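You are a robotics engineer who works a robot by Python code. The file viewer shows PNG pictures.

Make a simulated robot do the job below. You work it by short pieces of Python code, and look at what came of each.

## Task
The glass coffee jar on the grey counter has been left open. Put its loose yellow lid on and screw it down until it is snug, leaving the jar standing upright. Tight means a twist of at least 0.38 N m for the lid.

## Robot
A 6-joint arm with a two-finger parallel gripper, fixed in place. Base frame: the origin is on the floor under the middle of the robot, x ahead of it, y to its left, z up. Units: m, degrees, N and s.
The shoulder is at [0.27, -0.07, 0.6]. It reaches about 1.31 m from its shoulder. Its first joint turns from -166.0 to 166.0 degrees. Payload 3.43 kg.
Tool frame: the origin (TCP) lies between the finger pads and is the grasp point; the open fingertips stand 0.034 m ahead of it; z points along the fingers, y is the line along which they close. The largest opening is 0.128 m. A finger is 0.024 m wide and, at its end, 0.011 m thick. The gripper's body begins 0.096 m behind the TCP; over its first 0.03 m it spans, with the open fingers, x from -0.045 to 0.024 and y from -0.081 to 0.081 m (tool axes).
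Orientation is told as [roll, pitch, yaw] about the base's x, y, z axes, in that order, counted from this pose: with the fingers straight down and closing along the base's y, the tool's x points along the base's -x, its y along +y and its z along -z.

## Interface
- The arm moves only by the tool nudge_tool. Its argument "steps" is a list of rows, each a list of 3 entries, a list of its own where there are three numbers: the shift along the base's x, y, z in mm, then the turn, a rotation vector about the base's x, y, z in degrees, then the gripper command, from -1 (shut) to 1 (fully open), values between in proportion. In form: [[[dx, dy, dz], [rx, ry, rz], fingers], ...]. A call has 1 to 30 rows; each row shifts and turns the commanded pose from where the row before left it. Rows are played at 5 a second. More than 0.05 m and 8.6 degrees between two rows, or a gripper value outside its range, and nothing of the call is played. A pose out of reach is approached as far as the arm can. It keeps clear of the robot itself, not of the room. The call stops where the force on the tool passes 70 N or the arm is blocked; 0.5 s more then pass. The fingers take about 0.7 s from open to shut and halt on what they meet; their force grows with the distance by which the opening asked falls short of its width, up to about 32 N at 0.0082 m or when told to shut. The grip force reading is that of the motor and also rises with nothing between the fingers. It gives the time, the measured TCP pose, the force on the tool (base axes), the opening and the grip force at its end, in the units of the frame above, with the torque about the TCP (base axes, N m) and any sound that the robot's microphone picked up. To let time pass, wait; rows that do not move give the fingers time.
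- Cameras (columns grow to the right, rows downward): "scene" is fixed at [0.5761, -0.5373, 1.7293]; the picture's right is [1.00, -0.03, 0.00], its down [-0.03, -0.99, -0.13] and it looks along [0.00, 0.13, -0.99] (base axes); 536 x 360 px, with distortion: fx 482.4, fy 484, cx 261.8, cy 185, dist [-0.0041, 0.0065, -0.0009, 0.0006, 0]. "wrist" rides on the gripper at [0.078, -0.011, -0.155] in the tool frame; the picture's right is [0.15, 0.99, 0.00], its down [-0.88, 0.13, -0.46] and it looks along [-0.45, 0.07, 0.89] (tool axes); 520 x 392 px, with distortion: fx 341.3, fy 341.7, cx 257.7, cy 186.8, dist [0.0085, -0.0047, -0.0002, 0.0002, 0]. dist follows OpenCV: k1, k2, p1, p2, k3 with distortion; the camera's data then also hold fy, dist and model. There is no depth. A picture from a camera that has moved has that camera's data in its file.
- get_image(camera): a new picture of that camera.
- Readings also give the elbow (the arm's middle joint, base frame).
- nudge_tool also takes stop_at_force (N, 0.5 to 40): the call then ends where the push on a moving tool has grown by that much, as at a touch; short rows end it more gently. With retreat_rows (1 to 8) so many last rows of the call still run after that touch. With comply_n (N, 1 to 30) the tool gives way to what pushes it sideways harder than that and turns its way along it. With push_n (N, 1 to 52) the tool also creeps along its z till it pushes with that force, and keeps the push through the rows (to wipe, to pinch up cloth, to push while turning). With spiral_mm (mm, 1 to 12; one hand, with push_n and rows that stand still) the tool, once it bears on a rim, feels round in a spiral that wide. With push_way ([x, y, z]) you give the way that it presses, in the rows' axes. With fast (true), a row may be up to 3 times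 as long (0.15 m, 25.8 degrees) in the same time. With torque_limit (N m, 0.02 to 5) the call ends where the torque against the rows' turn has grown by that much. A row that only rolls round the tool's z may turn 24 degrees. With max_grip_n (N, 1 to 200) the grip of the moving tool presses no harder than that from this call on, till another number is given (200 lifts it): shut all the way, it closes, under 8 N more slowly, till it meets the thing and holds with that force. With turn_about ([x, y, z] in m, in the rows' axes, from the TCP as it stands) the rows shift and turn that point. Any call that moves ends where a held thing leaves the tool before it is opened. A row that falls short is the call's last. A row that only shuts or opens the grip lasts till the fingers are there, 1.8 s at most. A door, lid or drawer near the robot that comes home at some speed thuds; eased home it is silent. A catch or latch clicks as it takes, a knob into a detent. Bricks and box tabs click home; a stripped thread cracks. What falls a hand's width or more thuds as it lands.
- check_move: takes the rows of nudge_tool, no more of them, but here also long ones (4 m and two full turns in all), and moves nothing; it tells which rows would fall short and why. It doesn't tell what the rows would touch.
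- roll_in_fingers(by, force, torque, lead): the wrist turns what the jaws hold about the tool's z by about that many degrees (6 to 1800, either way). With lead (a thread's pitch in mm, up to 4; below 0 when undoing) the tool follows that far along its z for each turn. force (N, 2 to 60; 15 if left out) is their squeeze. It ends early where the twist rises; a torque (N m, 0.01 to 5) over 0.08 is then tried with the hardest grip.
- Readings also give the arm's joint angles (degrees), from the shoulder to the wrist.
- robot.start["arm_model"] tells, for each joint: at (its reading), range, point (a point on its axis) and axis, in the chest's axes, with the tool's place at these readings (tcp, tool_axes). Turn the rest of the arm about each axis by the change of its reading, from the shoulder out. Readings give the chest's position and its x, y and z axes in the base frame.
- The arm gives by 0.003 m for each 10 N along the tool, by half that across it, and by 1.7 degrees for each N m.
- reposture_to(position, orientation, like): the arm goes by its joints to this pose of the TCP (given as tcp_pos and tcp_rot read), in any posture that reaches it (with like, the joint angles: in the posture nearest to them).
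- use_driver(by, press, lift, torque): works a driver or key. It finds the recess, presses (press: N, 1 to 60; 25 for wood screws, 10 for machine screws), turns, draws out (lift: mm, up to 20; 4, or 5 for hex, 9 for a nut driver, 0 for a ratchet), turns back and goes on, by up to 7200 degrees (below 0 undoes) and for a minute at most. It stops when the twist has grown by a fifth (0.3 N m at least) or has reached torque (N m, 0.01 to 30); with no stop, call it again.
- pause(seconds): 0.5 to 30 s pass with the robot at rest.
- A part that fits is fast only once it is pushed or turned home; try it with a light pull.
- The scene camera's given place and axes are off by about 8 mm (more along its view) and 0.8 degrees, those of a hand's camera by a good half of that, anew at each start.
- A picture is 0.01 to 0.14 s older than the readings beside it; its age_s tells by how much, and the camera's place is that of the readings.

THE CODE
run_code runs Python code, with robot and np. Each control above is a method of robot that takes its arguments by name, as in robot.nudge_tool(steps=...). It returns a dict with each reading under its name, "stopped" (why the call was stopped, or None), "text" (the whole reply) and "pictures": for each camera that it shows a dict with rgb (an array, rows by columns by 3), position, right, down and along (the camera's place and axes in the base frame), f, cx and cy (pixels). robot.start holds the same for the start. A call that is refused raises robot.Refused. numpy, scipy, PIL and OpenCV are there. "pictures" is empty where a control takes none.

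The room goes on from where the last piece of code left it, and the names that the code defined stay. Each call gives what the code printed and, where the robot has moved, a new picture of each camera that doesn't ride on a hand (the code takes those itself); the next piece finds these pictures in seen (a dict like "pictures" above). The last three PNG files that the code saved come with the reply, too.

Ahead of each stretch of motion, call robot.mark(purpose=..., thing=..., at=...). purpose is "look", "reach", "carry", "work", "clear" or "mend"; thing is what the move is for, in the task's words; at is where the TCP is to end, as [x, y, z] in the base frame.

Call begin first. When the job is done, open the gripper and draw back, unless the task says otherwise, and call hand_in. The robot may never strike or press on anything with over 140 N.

Request:
begin()

```text
The code runs in /workdir/runs/start0.
clock: 0.0
tcp_pos: [0.5732, -0.3726, 1.1297]
tcp_rot: [0.1, 0.0, 0.0]
force: [-0.4, -0.4, 0.6]
moment: [-0.02, 0.01, 0.02]
width: 0.1279
grip_force: 0.0
joint angles: [44.9, -6.0, 0.0, 75.9, 0.0, 110.1, -44.9]
elbow: [0.261, -0.0604, 1.173]
chest position: [0.2702, -0.0007, 0.5981]
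chest axes: [[1.0, 0.0002, -0.0013], [-0.0002, 1.0, 0.0012], [0.0013, -0.0012, 1.0]]
at 0 s; pictures: scene
```

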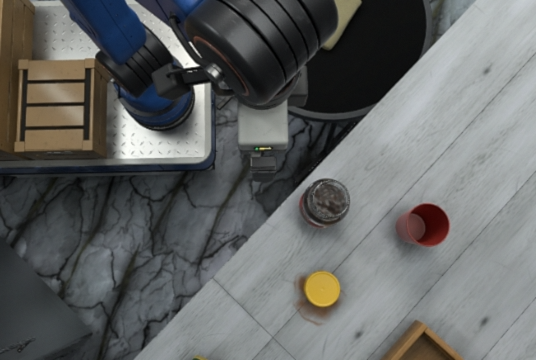

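```python
from PIL import Image
import cv2
print({k:v for k,v in robot.start.items() if k not in('pictures',)})
def save(p,name,scale=2,crop=None):
    im=Image.fromarray(p['rgb'])
    if crop: im=im.crop(crop)
    im=im.resize((im.width*scale,im.height*scale),Image.BICUBIC); im.save(name)
s0=robot.get_image(camera='scene')['pictures']['scene']
w0=robot.get_image(camera='wrist')['pictures']['wrist']
for p in (s0,w0): print({k:v for k,v in p.items() if k!='rgb'})
save(s0,'s0.png',2); save(w0,'w0.png',2); save(s0,'s0c.png',6,(270,160,400,340))
```

```text
{'stopped': None, 'text': 'clock: 0.0\ntcp_pos: [0.5732, -0.3726, 1.1297]\ntcp_rot: [0.1, 0.0, 0.0]\nforce: [-0.4, -0.4, 0.6]\nmoment: [-0.02, 0.01, 0.02]\nwidth: 0.1279\ngrip_force: 0.0\njoint angles: [44.9, -6.0, 0.0, 75.9, 0.0, 110.1, -44.9]\nelbow: [0.261, -0.0604, 1.173]\nchest position: [0.2702, -0.0007, 0.5981]\nchest axes: [[1.0, 0.0002, -0.0013], [-0.0002, 1.0, 0.0012], [0.0013, -0.0012, 1.0]]', 'clock': 0.0, 'tcp_pos': [0.5732, -0.3726, 1.1297], 'tcp_rot': [0.1, 0.0, 0.0], 'force': [-0.4, -0.4, 0.6], 'moment': [-0.02, 0.01, 0.02], 'width': 0.1279, 'grip_force': 0.0, 'joint angles': [44.9, -6.0, 0.0, 75.9, 0.0, 110.1, -44.9], 'elbow': [0.261, -0.0604, 1.173], 'chest position': [0.2702, -0.0007, 0.5981], 'chest axes': [[1.0, 0.0002, -0.0013], [-0.0002, 1.0, 0.0012], [0.0013, -0.0012, 1.0]], 'arm_model': {'at': [44.86, -6.04, 0.0, 75.89, 0.0, 110.13, -44.86], 'range': [[-164.0, 164.0], [-84.0, 118.0], [0.0, 0.0], [2.0, 147.0], [-164.0, 164.0], [-115.0, 115.0], [-172.0, 172.0]], 'point': [[-0.0006, -0.0695, -0.1634], [-0.0008, -0.0693, 0.0016], [-0.0138, -0.0563, 0.1724], [-0.0126, -0.0576, 0.5756], [0.0802, -0.1499, 0.6717], [0.3007, -0.3693, 0.7864], [0.3008, -0.3694, 0.7164]], 'axis': [[0.0013, -0.0012, -1.0], [0.7053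, 0.7089, 0.0], [0.0, 0.0, 0.0], [0.7053, 0.7089, 0.0], [0.6651, -0.6617, 0.3461], [0.7053, 0.7089, 0.0], [0.0016, -0.0015, -1.0]], 'slides': [False, False, False, False, False, False, False], 'tcp': [0.3011, -0.3697, 0.5354], 'tool_axes': [[-1.0, -0.0001, -0.0016], [-0.0001, 1.0, -0.0015], [0.0016, -0.0015, -1.0]]}}
{'position': array([ 0.5761, -0.5373,  1.7293]), 'right': array([ 0.9996, -0.0293,  0.    ]), 'down': array([-0.029 , -0.9907, -0.1332]), 'along': array([ 0.0039,  0.1332, -0.9911]), 'f': 482.4, 'cx': 261.8, 'cy': 185.0, 'fy': 484.0, 'dist': array([-0.0041,  0.0065, -0.0009,  0.0006,  0.    ]), 'model': 'radial', 'age_s': 0.117}
{'position': array([ 0.4963, -0.3833,  1.286 ]), 'right': array([-0.1452,  0.9894,  0.0017]), 'down': array([0.8813, 0.1286, 0.4547]), 'along': array([ 0.4497,  0.0675, -0.8906]), 'f': 341.3, 'cx': 257.7, 'cy': 186.8, 'fy': 341.7, 'dist': array([ 0.0085, -0.0047, -0.0002,  0.0002,  0.    ]), 'model': 'radial', 'age_s': 0.037}
at 0 s; pictures: s0.png, w0.png, s0c.png
```

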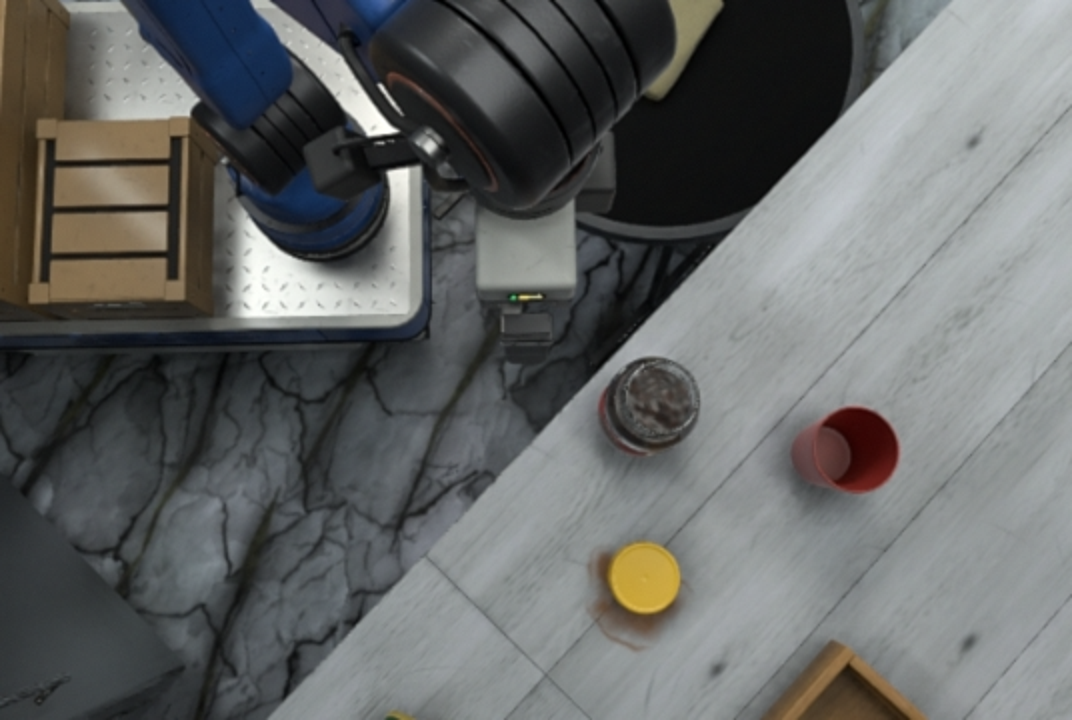

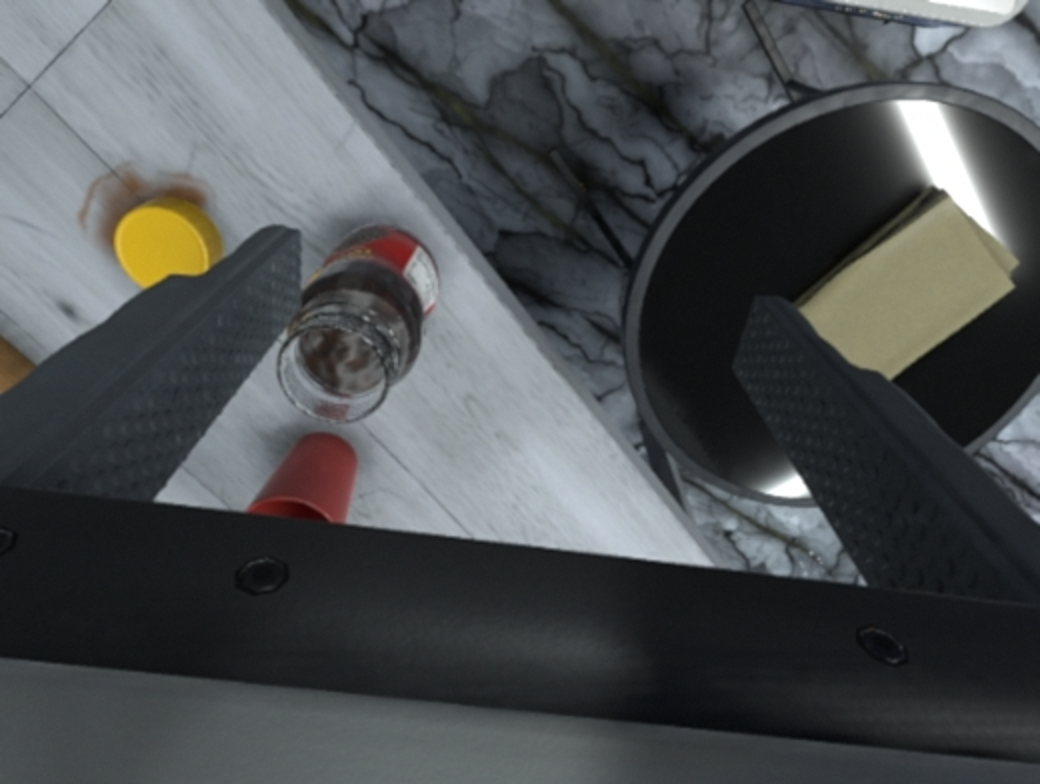

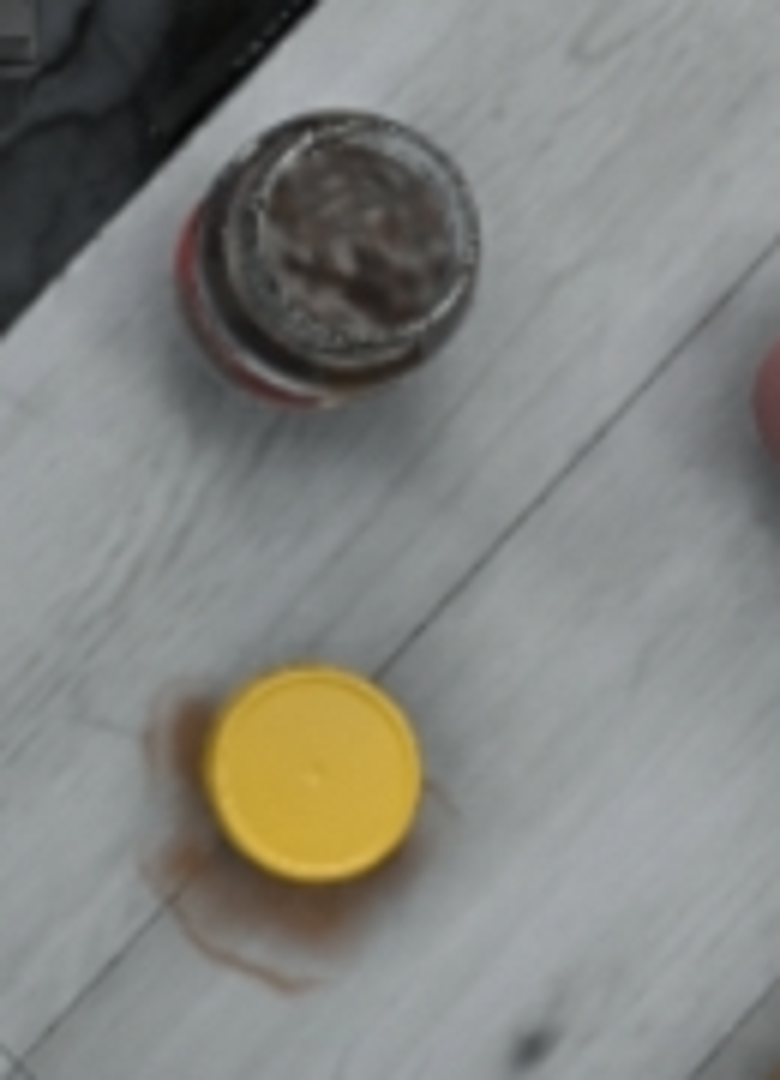

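```python
def K(p): return np.array([[p['f'],0,p['cx']],[0,p['fy'],p['cy']],[0,0,1.]])
def Rc(p):
    R=np.array([p['right'],p['down'],p['along']]); u,s,vt=np.linalg.svd(R); return u@vt
def ray(p,uv):
    x=cv2.undistortPoints(np.array([[uv]],float),K(p),np.array(p['dist']))[0,0]
    d=Rc(p).T@np.array([x[0],x[1],1]); return d/np.linalg.norm(d)
def proj(p,P):
    P=np.atleast_2d(np.array(P,float)); c=(P-p['position'])@Rc(p).T
    return cv2.projectPoints(c,np.zeros(3),np.zeros(3),K(p),np.array(p['dist']))[0][:,0]
def tri(obs):
    A=np.zeros((3,3));b=np.zeros(3)
    for p,uv in obs:
        d=ray(p,uv);M=np.eye(3)-np.outer(d,d);A+=M;b+=M@p['position']
    X=np.linalg.solve(A,b)
    return X,[np.round(proj(p,X)[0]-uv,1) for p,uv in obs]
def onz(p,uv,z):
    d=ray(p,uv);return p['position']+d*(z-p['position'][2])/d[2]
print('lid',tri([(s0,(322.2,288.5)),(w0,(80.5,124))]))
print('mouth',tri([(s0,(328.5,199)),(w0,(166.5,185.5))]))
print('crack',tri([(s0,(272.7,337)),(w0,(14,43))]))
save(w0,'a.png',8,(30,70,130,170)); save(w0,'b.png',8,(120,100,240,230))
```

```text
lid (array([ 0.68364765, -0.61577463,  0.7965744 ]), [array([-2.5,  1.7]), array([2.3, 3.5])])
mouth (array([ 0.68727818, -0.45890162,  0.9371485 ]), [array([-0.7,  1. ]), array([1.3, 1.3])])
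crack (array([ 0.58688894, -0.70319488,  0.78170304]), [array([-2.7,  1. ]), array([2. , 4.2])])
at 0 s; pictures: a.png, b.png
```

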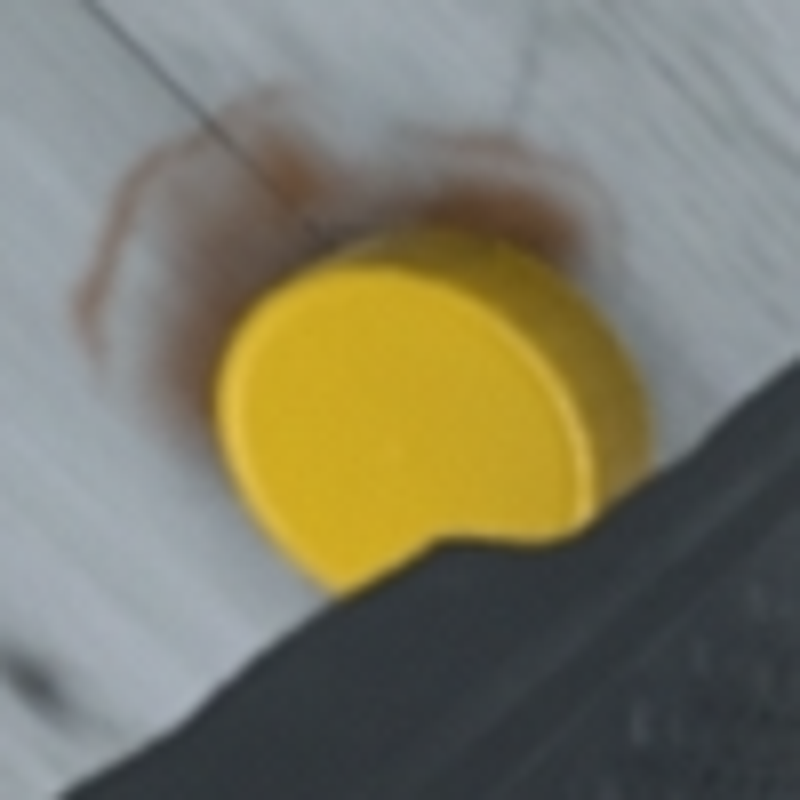

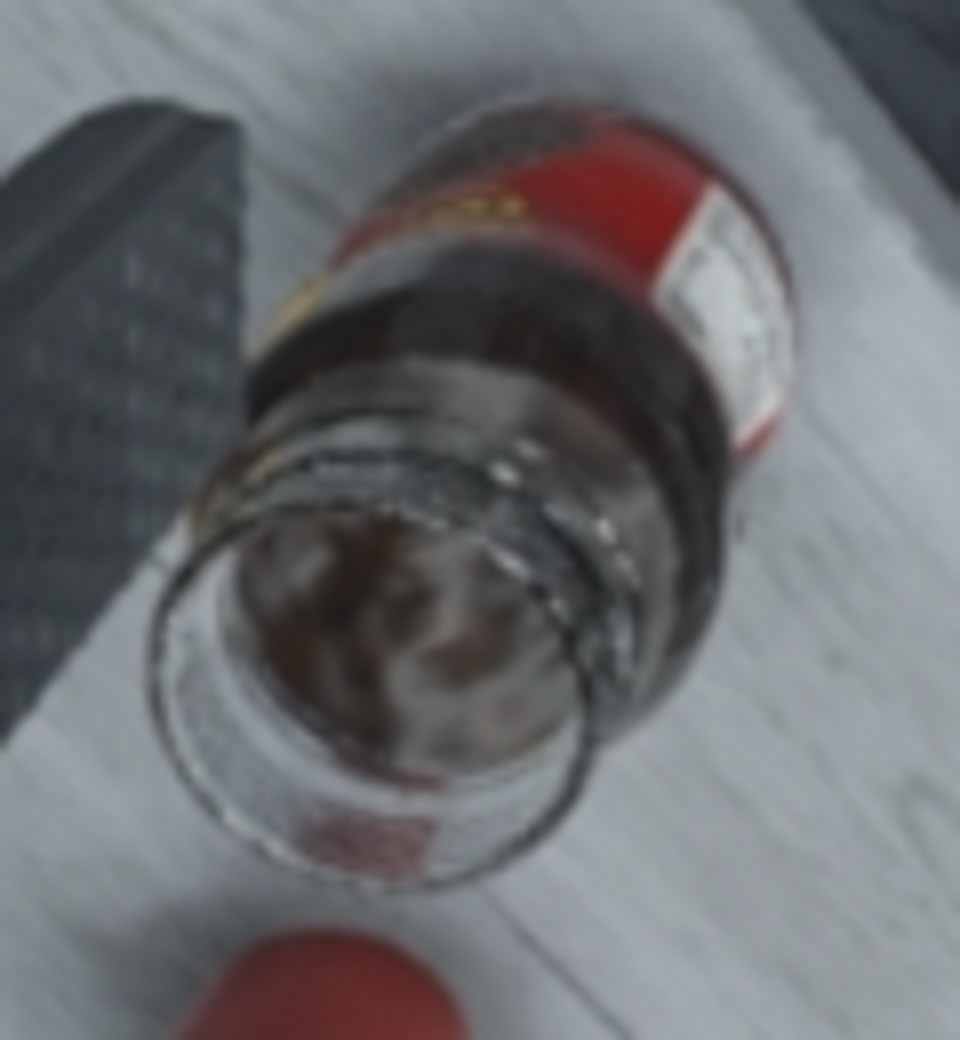

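```python
from scipy.spatial.transform import Rotation as Rot
R0=np.diag([-1.,1,-1])
def Rt(rpy): return Rot.from_euler('xyz',rpy,degrees=True).as_matrix()@R0
st=robot.start
Rs=Rt(st['tcp_rot']); cam_t=Rs.T@(w0['position']-np.array(st['tcp_pos'])); cam_R=Rc(w0)@Rs
print(cam_t,cam_R)
def fake(pos,yaw):
    R=Rt([0,0,yaw]);p=dict(w0);p['position']=np.array(pos)+R@cam_t;M=cam_R@R.T
    p['right'],p['down'],p['along']=M;return p
def circ(c,r,n=60):
    a=np.linspace(0,2*np.pi,n,endpoint=False);return np.array(c)+r*np.c_[np.cos(a),np.sin(a),0*a]
L=np.array([.684,-.616,.797]);J=np.array([.687,-.459,.937])
ims=[]
for pos,yaw in [((.63,-.46,1.08),40),((.65,-.49,1.05),55),((.66,-.53,1.03),70),((.675,-.58,.99),90),((.684,-.61,.93),105),((.684,-.616,.87),110)]:
    p=fake(pos,yaw);im=w0['rgb'].copy()
    for c,r,col in((L,.035,(255,255,0)),(J,.031,(0,255,0)),((J[0],J[1],.78),.04,(255,0,0))):
        cv2.polylines(im,[proj(p,circ(c,r)).astype(np.int32)],True,col,2)
    ims.append(im)
Image.fromarray(np.vstack([np.hstack(ims[:3]),np.hstack(ims[3:])])).save('a.png')
print(robot.check_move(steps=[[[77,-117,-80],[0,0,55],1],[[34,-126,-150],[0,0,55],1],[[0,0,-85],[0,0,0],1],[[0,0,190],[0,0,0],1],[[3,157,0],[0,0,10],1],[[0,0,-40],[0,0,0],1],[[0,0,0],[0,0,-165],1],[[0,0,0],[0,0,-165],1]])['text'])
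```

```text
[ 0.0769     -0.01042719 -0.15631844] [[ 1.45214147e-01  9.89400247e-01  4.86350466e-05]
 [-8.81302017e-01  1.29370926e-01 -4.54499635e-01]
 [-4.49688343e-01  6.59569149e-02  8.90746922e-01]]
every row is in reach
at 0 s; pictures: scene, a.png
```

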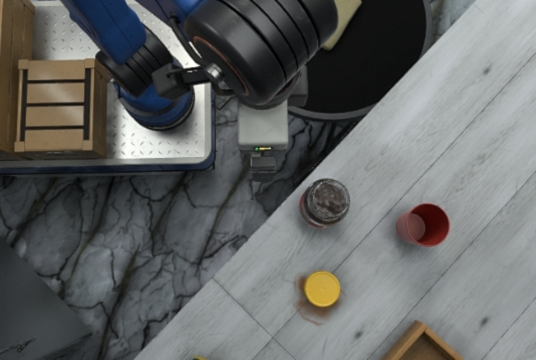

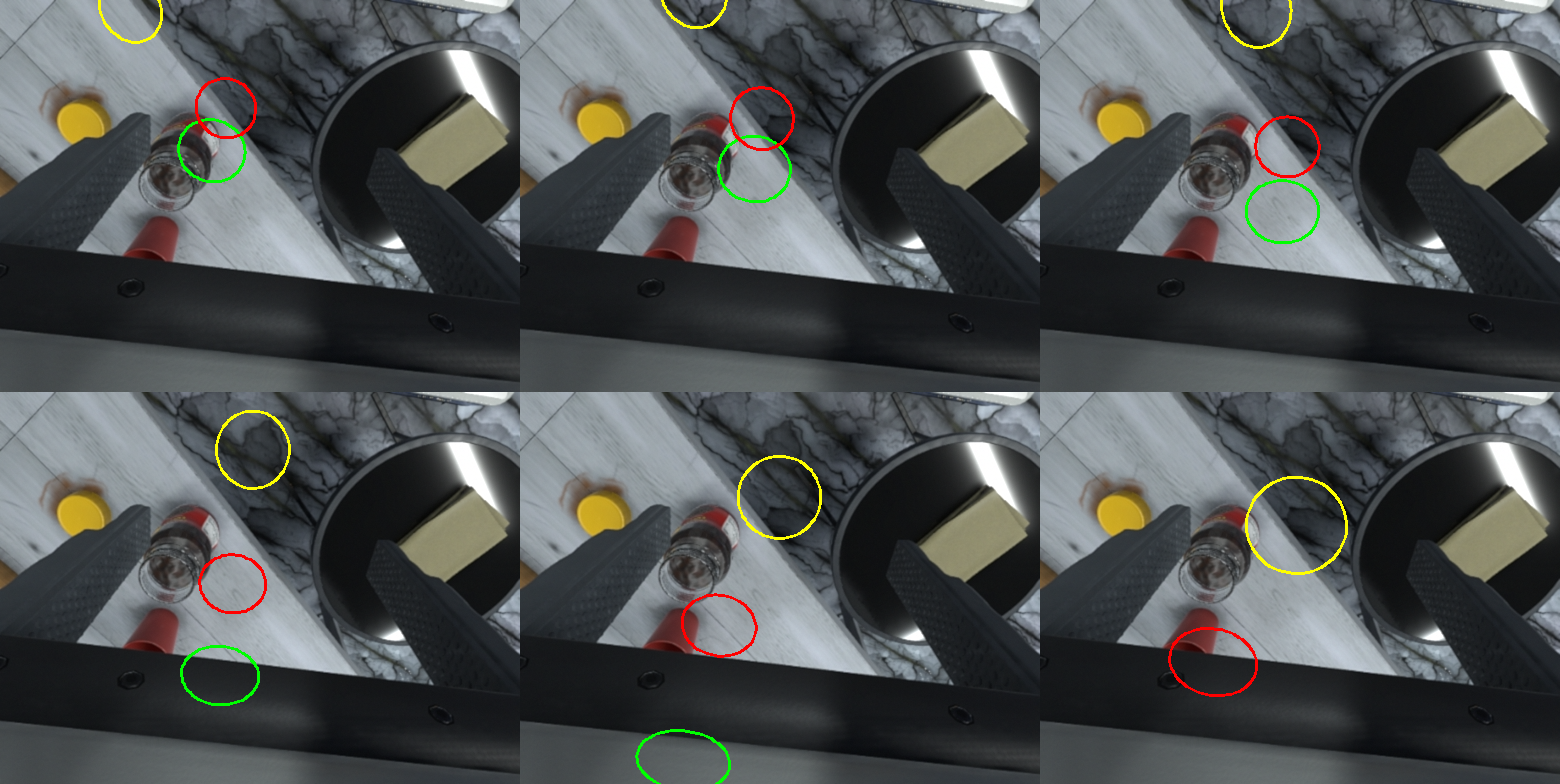

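```python
cur=robot.start
def rows_to(pos,yaw,g0,g1=None,step=0.03,astep=7.5,nmin=2,frm=None):
    frm=frm or cur
    if g1 is None:g1=g0
    d=np.array(pos)-np.array(frm['tcp_pos'])
    rv=Rot.from_matrix(Rt([0,0,yaw])@Rt(frm['tcp_rot']).T).as_rotvec(degrees=True)
    n=max(nmin,int(np.ceil(max(np.linalg.norm(d)/step,np.linalg.norm(rv)/astep)))+1)
    w=np.ones(n);w[0]=w[-1]=.5;w/=w.sum();c=np.cumsum(w)
    return [[(d*1000*a).tolist(),(rv*a).tolist(),float(np.clip(g0+(g1-g0)*b,-1,1))] for a,b in zip(w,c)]
def do(rows,**k):
    global cur
    cur=robot.nudge_tool(steps=rows,**k);print(cur['text']);return cur
def wpic():
    r=robot.get_image(camera='wrist');p=r['pictures']['wrist'];p['tcp']=np.array(r.get('tcp_pos',cur['tcp_pos']));p['rot']=r.get('tcp_rot',cur['tcp_rot']);return p
w0['tcp']=np.array(st['tcp_pos']);w0['rot']=st['tcp_rot']
robot.mark(purpose='reach',thing='yellow lid',at=[0.684,-0.616,0.82])
do(rows_to((.655,-.52,1.04),66,1))
w1=wpic();save(w1,'w1.png',2)
```

```text
clock: 3.1
tcp_pos: [0.6542, -0.5191, 1.043]
tcp_rot: [0.1, -0.2, 65.8]
force: [0.2, -0.5, -0.2]
moment: [0.01, -0.03, -0.01]
width: 0.1279
grip_force: 0.0
joint angles: [49.4, 7.3, 0.0, 72.0, 0.0, 100.7, -115.2]
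elbow: [0.346, -0.1588, 1.1612]
joints allow a turn about the tool's z of: [280.0, -50.0]
chest position: [0.2703, -0.0011, 0.5981]
chest axes: [[1.0, 0.0, -0.0015], [0.0, 1.0, 0.0018], [0.0015, -0.0018, 1.0]]
at 3 s; pictures: scene, w1.png
```

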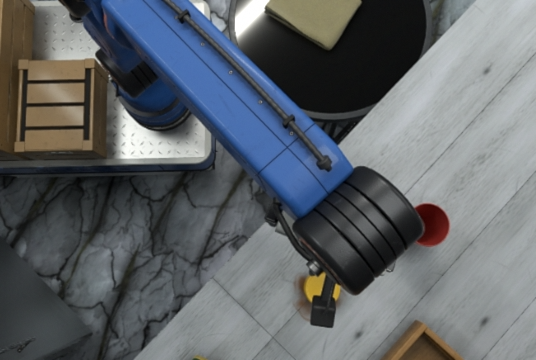

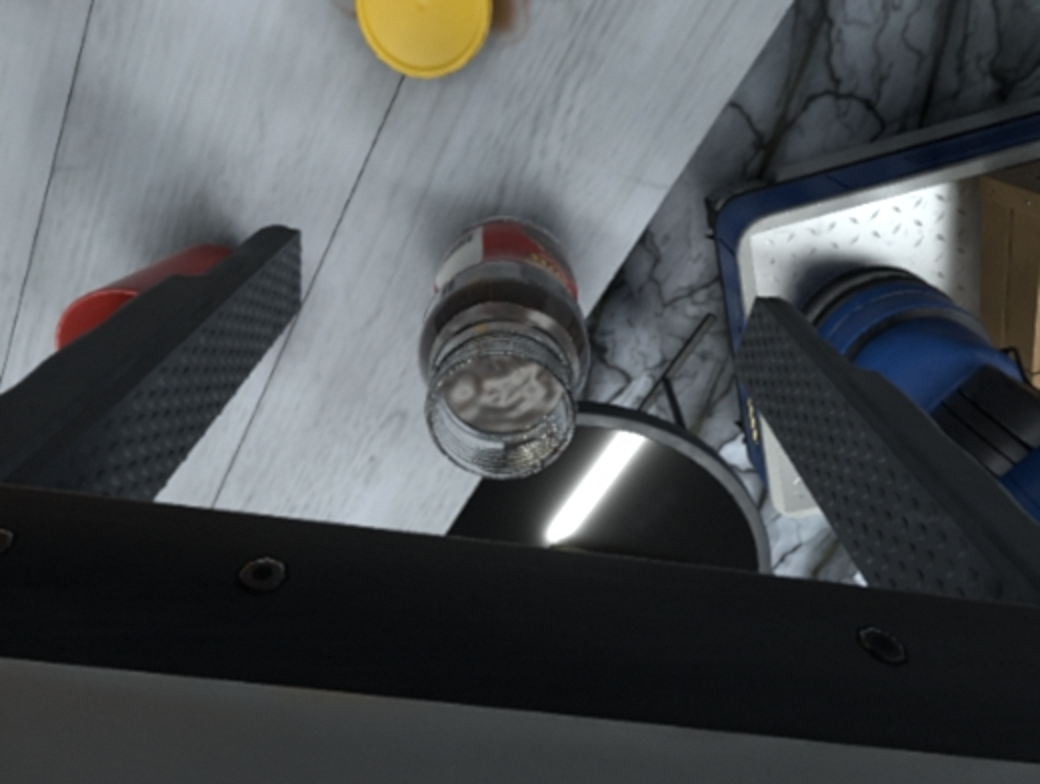

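```python
def wavg(n=6):
    ps=[wpic() for i in range(n)];p=ps[-1]
    p['rgb']=np.mean([q['rgb'].astype(float) for q in ps],0).round().astype(np.uint8);return p
print(w1['tcp'],w1['rot'],w1['position'])
w1=wavg();print(w1['tcp'],w1['rot'],w1['position'])
save(w1,'a.png',8,(195,100,310,250));save(w1,'b.png',8,(160,0,280,60))
print('lid',tri([(w1,(211.5,4)),(w0,(78.8,125.8))]))
print('mouth',tri([(w1,(250,208)),(w0,(166,186.5))]))
```

```text
[ 0.6542 -0.5191  1.043 ] [0.1, -0.2, 65.8] [ 0.6329 -0.5938  1.1985]
[ 0.6542 -0.5191  1.043 ] [0.1, -0.2, 65.8] [ 0.6329 -0.5938  1.1985]
lid (array([ 0.67423948, -0.61143557,  0.81687639]), [array([ 0.1, -0.1]), array([0. , 0.1])])
mouth (array([ 0.67722666, -0.45658739,  0.95608983]), [array([ 0.3, -0.3]), array([0.1, 0.3])])
at 3 s; pictures: a.png, b.png
```

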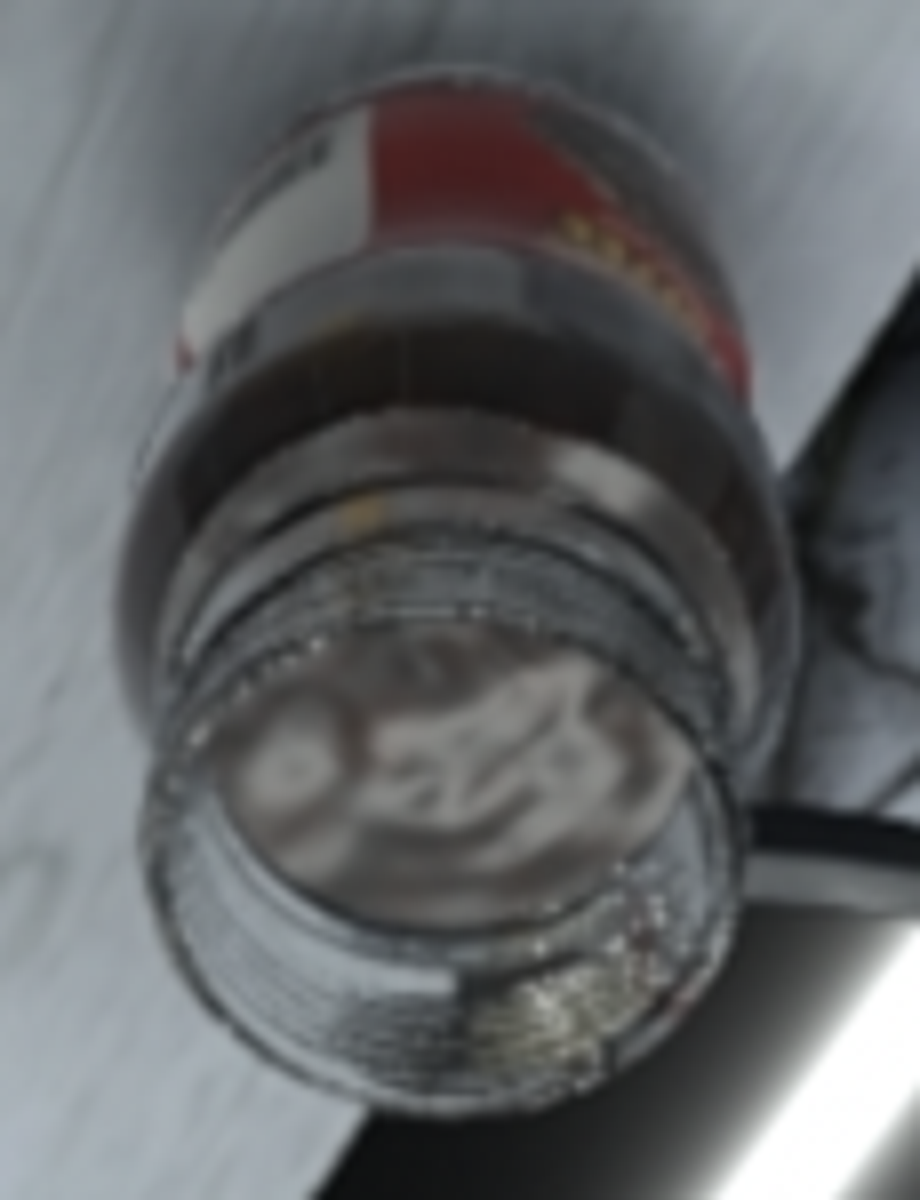

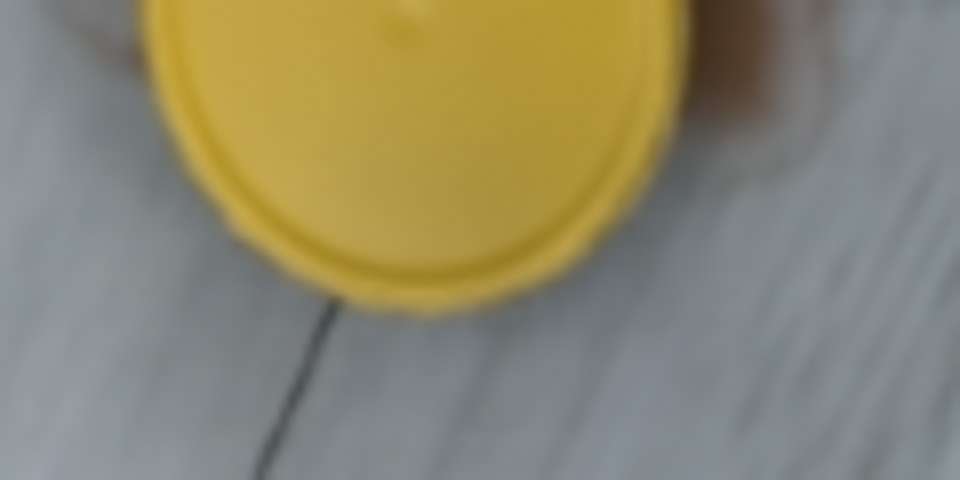

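```python
robot.mark(purpose='reach',thing='yellow lid',at=[0.674,-0.612,0.835])
do(rows_to((.674,-.612,.90),108,1))
w2=wavg();save(w2,'w2.png',2)
```

```text
clock: 5.0
tcp_pos: [0.6749, -0.611, 0.9018]
tcp_rot: [-0.3, 0.0, 108.4]
force: [-0.7, -0.2, 0.0]
moment: [-0.01, -0.03, -0.01]
width: 0.1279
grip_force: 0.2
joint angles: [53.3, 14.1, 0.0, 80.0, 0.3, 85.7, -161.8]
elbow: [0.3784, -0.2162, 1.1462]
joints allow a turn about the tool's z of: [330.0, -10.0]
chest position: [0.2713, -0.0007, 0.5982]
chest axes: [[1.0, 0.0, -0.0015], [0.0, 1.0, 0.0022], [0.0015, -0.0022, 1.0]]
at 5 s; pictures: scene, w2.png
```

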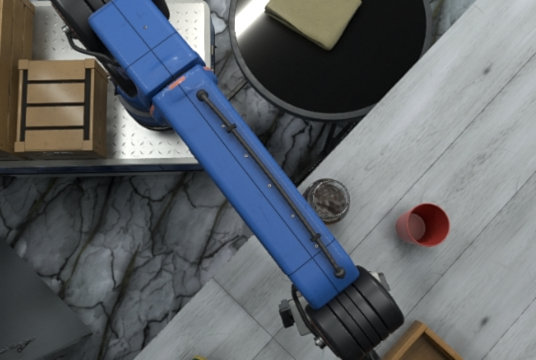

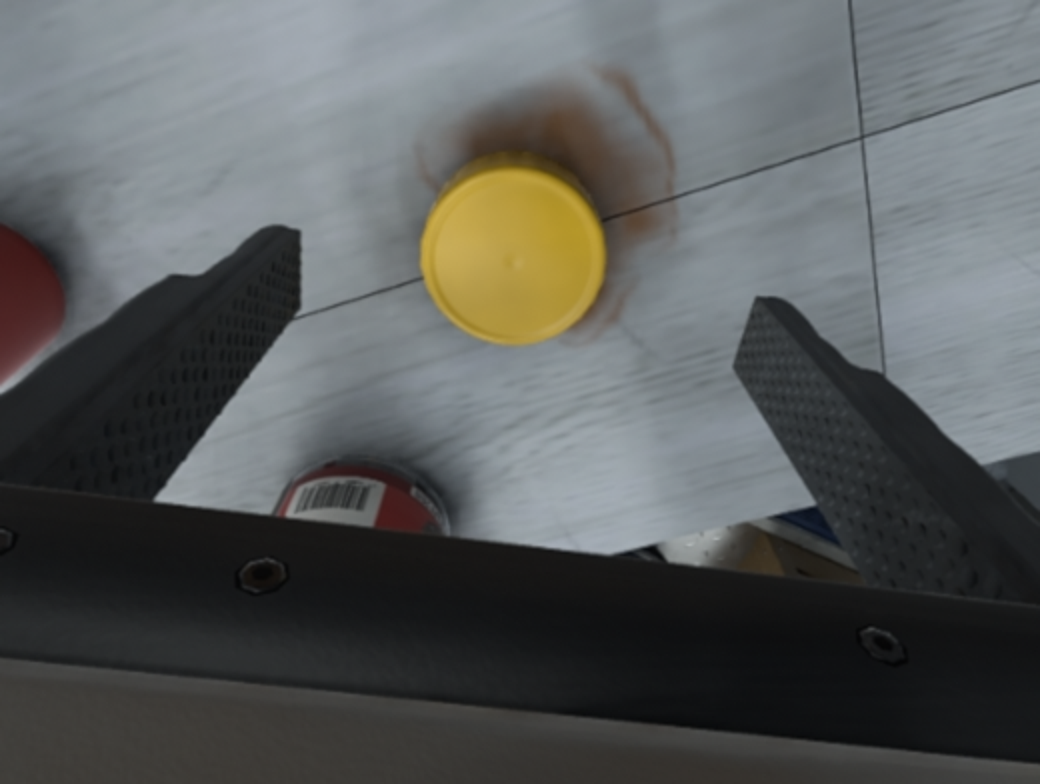

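```python
def t2b(p,P): return p['tcp']+np.atleast_2d(P)@Rt(p['rot']).T
print(proj(w2,t2b(w2,[[.012,-.064,.034],[-.012,-.064,.034],[.012,.064,.034],[-.012,.064,.034]])))
print('lid',tri([(w1,(210.3,2.5)),(w0,(78.8,125.8)),(w2,(256.5,130.5))]))
print('crack',tri([(w2,(430.5,68.3)),(w0,(14,43))]))
def crop(p,box,s): 
    im=Image.fromarray(p['rgb']).crop(box);return np.array(im.resize((im.width*s,im.height*s),Image.BICUBIC))
a=np.hstack([crop(w2,(110,100,170,180),10),crop(w2,(350,135,410,215),10)])
Image.fromarray((255*(a/255.)**.6).astype(np.uint8)).save('a.png')
save(w2,'b.png',8,(195,60,320,185))
```

```text
[[150.90727025 123.1293375 ]
 [150.69958663 161.78230635]
 [369.09320797 154.2449098 ]
 [357.76209677 189.81209576]]
lid (array([ 0.67567917, -0.6118371 ,  0.81571028]), [array([-0.1,  1.4]), array([0.2, 0.8]), array([ 2.8, -0.9])])
crack (array([ 0.58003439, -0.70294859,  0.7872347 ]), [array([-2.3,  0.7]), array([-1.2, -0.8])])
at 5 s; pictures: a.png, b.png
```

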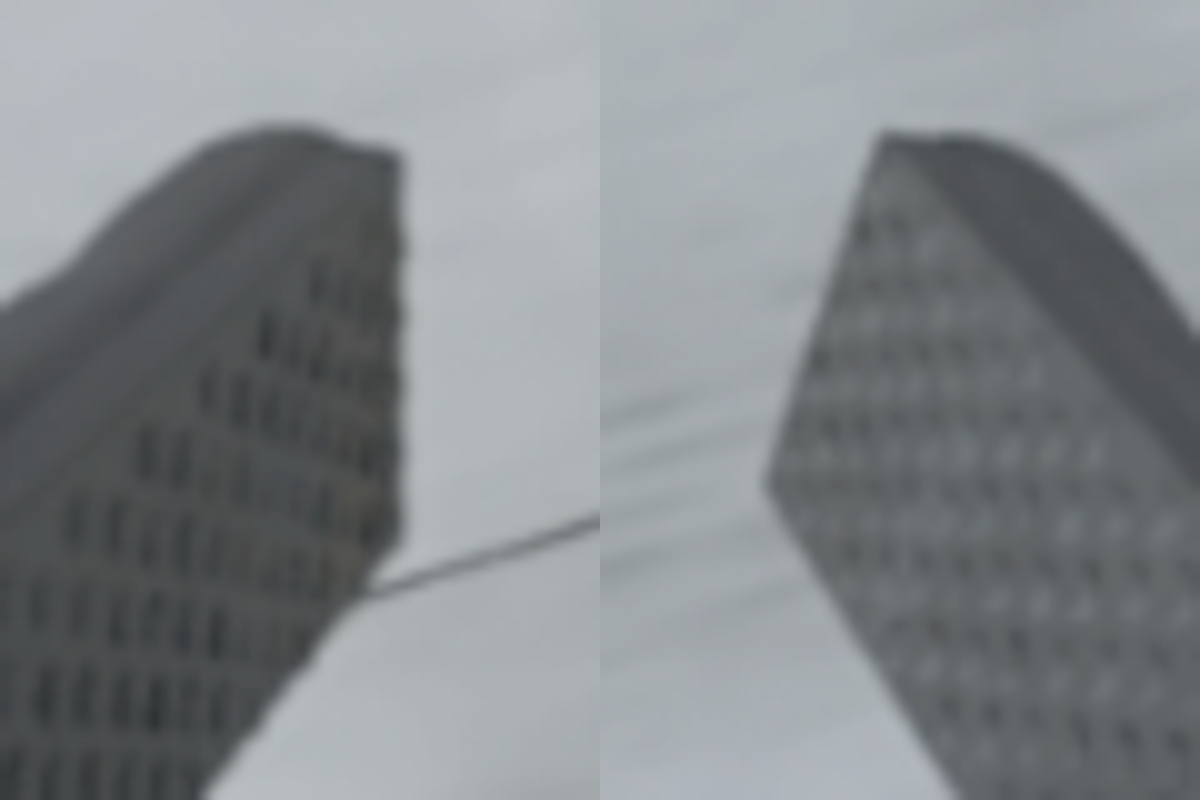

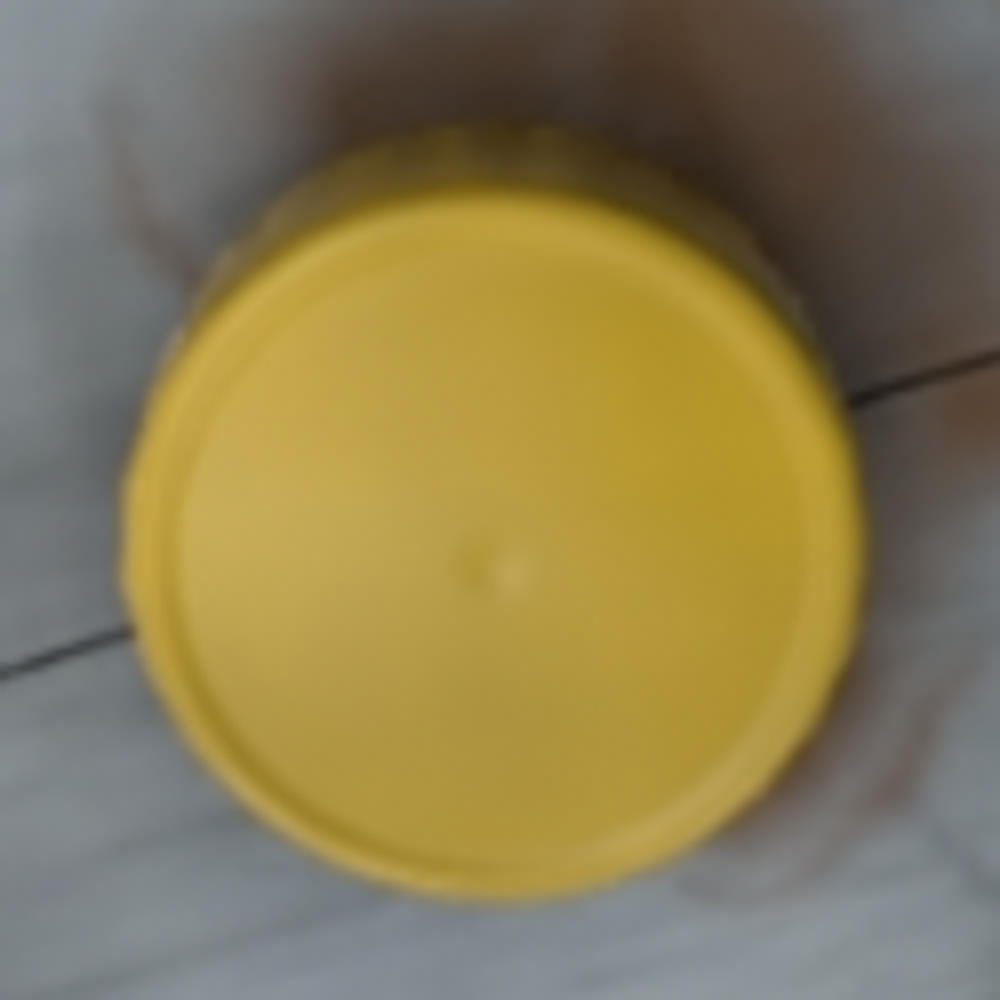

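```python
from scipy.optimize import least_squares
from scipy.ndimage import map_coordinates, gaussian_filter
def px(box,s,pts): return np.array(pts,float)/s+np.array(box[:2])-.5
def samp(img,pts): return map_coordinates(img,[pts[:,1],pts[:,0]],order=3,mode='nearest')
def lidedge(p,c,r0,r1,angs,ch):
    out=[]
    for a in np.radians(angs):
        t=np.arange(r0,r1,.1);pts=np.array(c)+np.outer(t,[np.cos(a),np.sin(a)])
        if pts[:,1].min()<1: continue
        g=-np.gradient(samp(ch,pts));i=g.argmax();w=np.clip(g-.6*g[i],0,None);w[abs(t-t[i])>2]=0
        out.append((pts*w[:,None]).sum(0)/w.sum())
    return np.array(out)
def yel(p): f=p['rgb'].astype(float);return gaussian_filter((f[...,0]+f[...,1])/2-f[...,2],.5)
Le={0:lidedge(w0,(79,126),15,31,np.r_[115:360:8,0:15:8],yel(w0)),1:lidedge(w1,(211,3),27,42,np.r_[5:176:7],yel(w1)),2:lidedge(w2,(256,128),38,52,np.r_[0:360:8],yel(w2))}
Me={0:px((120,100),8,[(150,680),(160,610),(200,548),(260,510),(330,498),(420,510),(500,548),(565,612),(598,700),(585,785),(540,848),(470,884),(400,893),(310,876),(230,830),(175,762)]),
    1:px((195,100),8,[(143,850),(160,765),(205,700),(320,630),(440,607),(560,625),(660,685),(722,765),(745,860),(730,950),(680,1030),(590,1092),(470,1118),(350,1100),(250,1045),(175,955)])}
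def line(p,a,b,n=12):
    g=gaussian_filter(p['rgb'].astype(float).mean(2),.6);a=np.array(a,float);b=np.array(b,float);d=(b-a)/np.linalg.norm(b-a);nn=np.array([-d[1],d[0]]);out=[]
    for s in np.linspace(0,1,n):
        t=np.arange(-3,3,.1);pts=a+s*(b-a)+np.outer(t,nn);v=sum(samp(g,pts+k*d) for k in(-2,-1,0,1,2));out.append(pts[v.argmin()])
    return np.array(out)
A={0:np.vstack([line(w0,(18,47),(52,82),6),line(w0,(184,214),(230,262),6)]),1:np.vstack([line(w1,(200,41),(156,140),7),line(w1,(142,172),(109,248),5)]),2:np.vstack([line(w2,(153,157.5),(205,141),4),line(w2,(345,95.5),(515,41),8)])}
B={0:line(w0,(18,39),(52,3),6),2:np.vstack([line(w2,(424.5,4),(429.5,58),4),line(w2,(432,80),(441,180),5)])}
W=[w0,w1,w2]
ims=[]
for i,p in enumerate(W):
    im=cv2.resize(p['rgb'],None,fx=2,fy=2,interpolation=cv2.INTER_CUBIC)
    for D in (Le,Me,A,B):
        for q in D.get(i,[]): cv2.circle(im,tuple(np.round((q+.5)*2-.5).astype(int).tolist()),1,(0,255,255),-1)
    ims.append(im[:560])
Image.fromarray(np.vstack(ims)).save('a.png')
Fo=np.array([(149.9,114.7),(150.0,153.7),(377.6,147.5),(365.7,183.0)])
def corr(p,c,e=np.zeros(6)):
    q=dict(p);R=Rc(p);q['position']=p['position']+R.T@c[:3]+e[:3]
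    M=Rot.from_rotvec(c[3:6]).as_matrix()@R@Rot.from_rotvec(e[3:]).as_matrix();q['right'],q['down'],q['along']=M;return q
def cres(q,pts,C,r):
    P=np.array([onz(q,u,C[2]) for u in pts]);d=P-C;P2=C+d/np.linalg.norm(d,axis=1)[:,None]*r
    return np.linalg.norm(proj(q,P2)-pts,axis=1)*np.sign(np.linalg.norm(d,axis=1)-r)
def lres(q,pts,z,th,o):
    P=np.array([onz(q,u,z) for u in pts]);return ((P[:,:2]-[.58,-.703])@[np.cos(th),np.sin(th)]-o)*341/np.linalg.norm(P-q['position'],axis=1)
def res(x,fw=1):
    c=x[:6];Lc=x[6:9];lr=x[9];Jc=x[10:13];jr=x[13];z=x[14];f=x[19:22];E=x[22:].reshape(-1,6);r=[]
    Q=[corr(p,c,e) for p,e in zip(W,E)]
    for i in Le:r+=list(cres(Q[i],Le[i],Lc,lr)/1.0)
    for i in Me:r+=list(cres(Q[i],Me[i],Jc,jr)/.8)
    for i in A:r+=list(lres(Q[i],A[i],z,*x[15:17])/.5)
    for i in B:r+=list(lres(Q[i],B[i],z,*x[17:19])/.5)
    F=[[f[0],-f[1],f[2]],[-f[0],-f[1],f[2]],[f[0],f[1],f[2]],[-f[0],f[1],f[2]]]
    r+=list(fw*(np.mean([proj(corr(p,c),t2b(p,F)) for p in W[:3]],0)-Fo).ravel()/.5)
    r+=list((f-[.012,.064,.034])/[.001,.001,.0015])+list(c/[.003,.003,.005,.006,.006,.006])+list((E/[.0004,.0004,.0004,.001,.001,.001]).ravel())
    return np.array(r)
x0=np.r_[np.zeros(6),.675,-.612,.816,.034,.677,-.457,.956,.03,.79,-.8,0,.8,0,.012,.064,.034,np.zeros(18)]
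np.set_printoptions(precision=4,suppress=True,linewidth=150)
for fw in(0,1):
    s=least_squares(res,x0,args=(fw,),x_scale=.001,loss='soft_l1');x=s.x;sd=np.sqrt(np.diag(np.linalg.inv(s.jac.T@s.jac)))
    print(s.cost,'cam',x[:3],np.degrees(x[3:6]),'\nlid',x[6:10],sd[6:10],'\njar',x[10:14],sd[10:14],'\nz',x[14],sd[14],'f',x[19:22],'\n',x[22:].reshape(-1,6))
for p in W: print(Rt(p['rot']).T@(p['position']-p['tcp']))
```

```text
56.43748837863914 cam [0.0009 0.0047 0.0051] [-0.0416  0.4851  0.1011] 
lid [ 0.6771 -0.6072  0.8231  0.0324] [0.0012 0.0014 0.0086 0.0003] 
jar [ 0.6787 -0.4555  0.9641  0.0294] [0.0009 0.0007 0.0084 0.0003] 
z 0.7995473461765352 0.008642464137130088 f [0.012 0.064 0.034] 
 [[-0.     -0.0001  0.      0.0002 -0.0003 -0.0002]
 [ 0.0001  0.0002 -0.     -0.0004  0.0002 -0.0001]
 [-0.     -0.0001  0.      0.0001 -0.      0.0003]]
59.535167665943135 cam [-0.0022  0.003   0.0104] [0.0725 0.2552 0.1342] 
lid [ 0.6788 -0.6059  0.8209  0.032 ] [0.0005 0.0008 0.0027 0.0002] 
jar [ 0.6803 -0.456   0.9604  0.0292] [0.0005 0.0006 0.0024 0.0002] 
z 0.7975835581879497 0.00269797621408324 f [0.0114 0.0635 0.0339] 
 [[ 0.0002  0.0001  0.0001 -0.0001  0.0001 -0.0012]
 [-0.0001  0.     -0.0001 -0.0001  0.     -0.    ]
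 [-0.0001 -0.0001  0.      0.0001 -0.0002  0.0003]]
[ 0.0769 -0.0104 -0.1563]
[ 0.0763 -0.0109 -0.1558]
[ 0.0766 -0.0118 -0.155 ]
at 5 s; pictures: a.png
```

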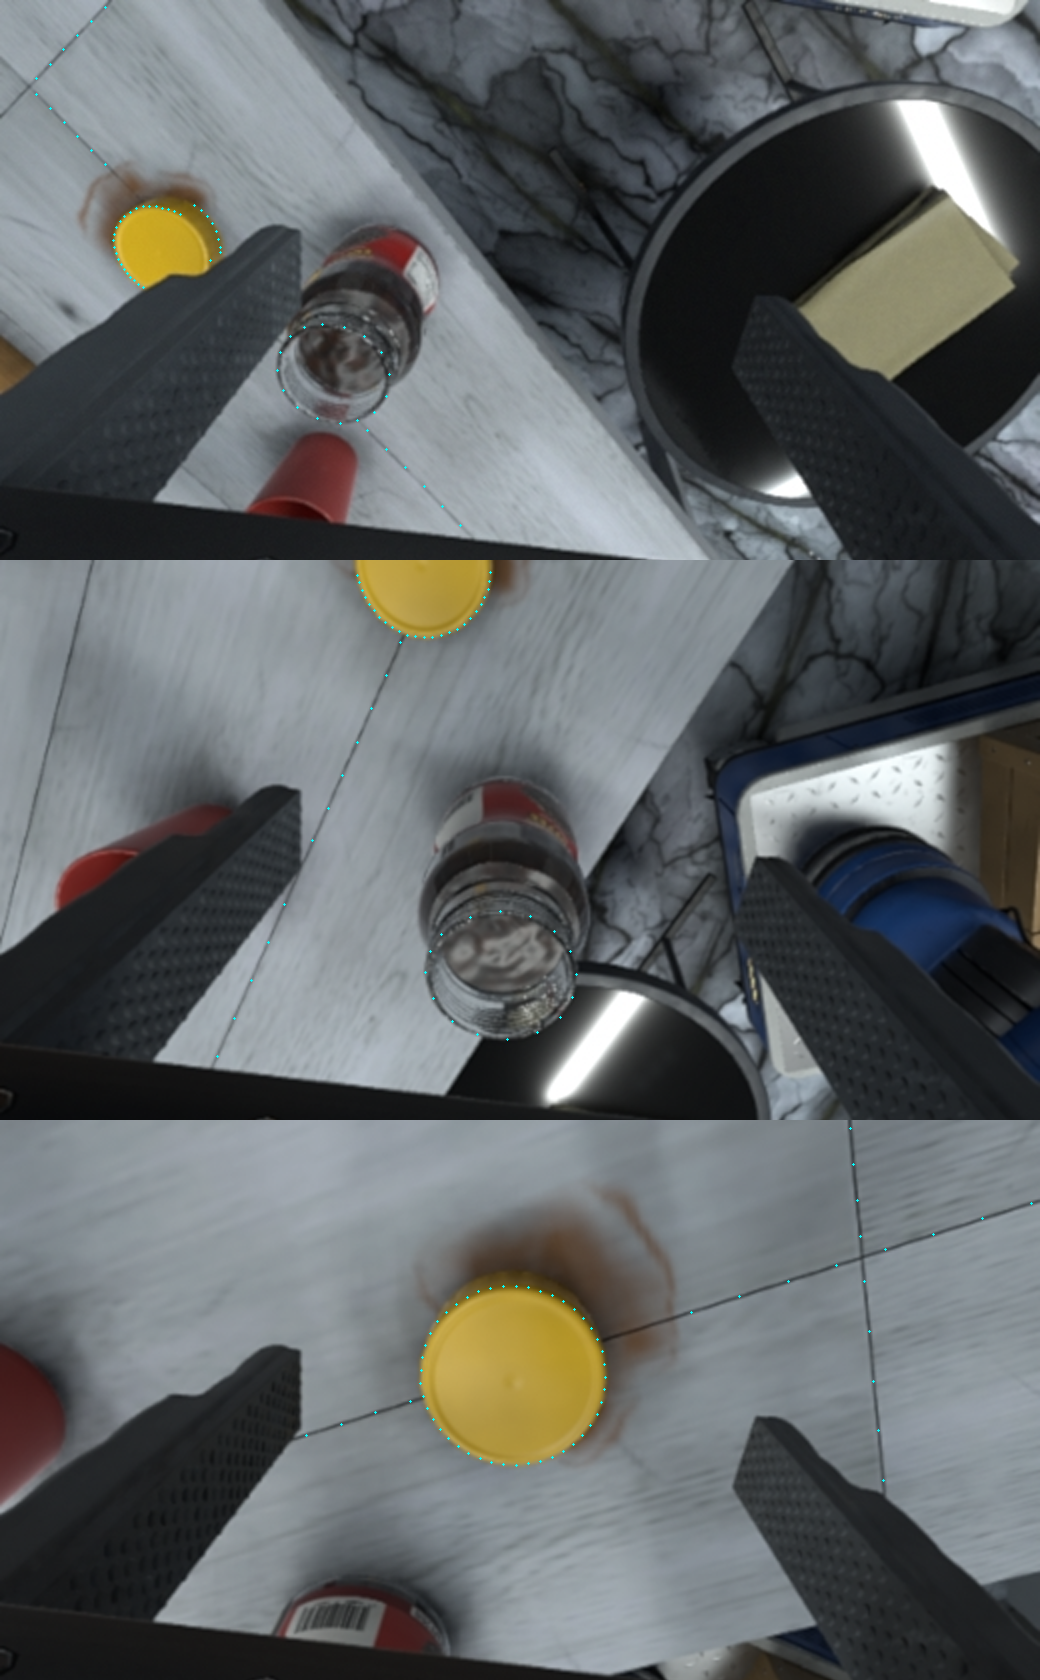

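```python
Le[0]=np.vstack([lidedge(w0,(79,126),15,31,np.r_[115:295:8],yel(w0)),px((30,70),8,[(520,340),(565,400),(596,470),(594,510)])])
for fw in(0,1):
    s=least_squares(res,x0,args=(fw,),x_scale=.001);x=s.x;sd=np.sqrt(np.diag(np.linalg.inv(s.jac.T@s.jac)))
    print(s.cost,'cam',x[:3],np.degrees(x[3:6]),'\nlid',x[6:10],sd[6:10],'\njar',x[10:14],sd[10:14],'\nz',x[14],sd[14],'f',x[19:22],'\n',x[22:].reshape(-1,6))
X=x.copy()
def overlay(q,box,s,cs):
    im=crop(q,box,s)
    for c,r in cs:
        for u in proj(q,circ(c,r,90)): cv2.circle(im,tuple(np.round((u+.5-box[:2])*s).astype(int).tolist()),1,(0,255,255),-1)
    return im
cs=[(X[6:9],X[9]),((X[6],X[7],X[14]),X[9]),(X[10:13],X[13]),((X[10],X[11],X[14]),.04)]
Image.fromarray(np.hstack([overlay(corr(w2,X[:6]),(195,60,320,185),6,cs),overlay(corr(w0,X[:6]),(45,85,120,160),10,cs)])).save('a.png')
Image.fromarray(np.hstack([overlay(corr(w1,X[:6]),(195,100,310,250),6,cs),overlay(corr(w0,X[:6]),(120,90,240,240),6,cs)])).save('b.png')
```

```text
10.914127728750435 cam [-0.0005  0.0039  0.0054] [0.0663 0.3578 0.2935] 
lid [ 0.6783 -0.6074  0.8251  0.032 ] [0.0011 0.0012 0.0046 0.0003] 
jar [ 0.6794 -0.456   0.9635  0.0295] [0.0008 0.0006 0.0044 0.0002] 
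z 0.800537418307277 0.004719820898889769 f [0.012 0.064 0.034] 
 [[-0.     -0.      0.0001  0.0003  0.     -0.0004]
 [ 0.0001  0.     -0.     -0.      0.0001 -0.0002]
 [-0.0001 -0.     -0.      0.0001 -0.0002  0.0006]]
13.507933952378911 cam [-0.0022  0.003   0.0091] [0.137  0.2719 0.1608] 
lid [ 0.679  -0.6064  0.8235  0.0318] [0.0004 0.0007 0.0022 0.0002] 
jar [ 0.6806 -0.4563  0.9611  0.0293] [0.0004 0.0005 0.002  0.0002] 
z 0.7991873708188464 0.002272249737806832 f [0.0114 0.0638 0.0336] 
 [[ 0.0002  0.0002  0.0001 -0.      0.0004 -0.001 ]
 [-0.     -0.0001 -0.0001  0.0003  0.0001 -0.0001]
 [-0.0002 -0.     -0.      0.0001 -0.0003  0.0006]]
at 5 s; pictures: a.png, b.png
```

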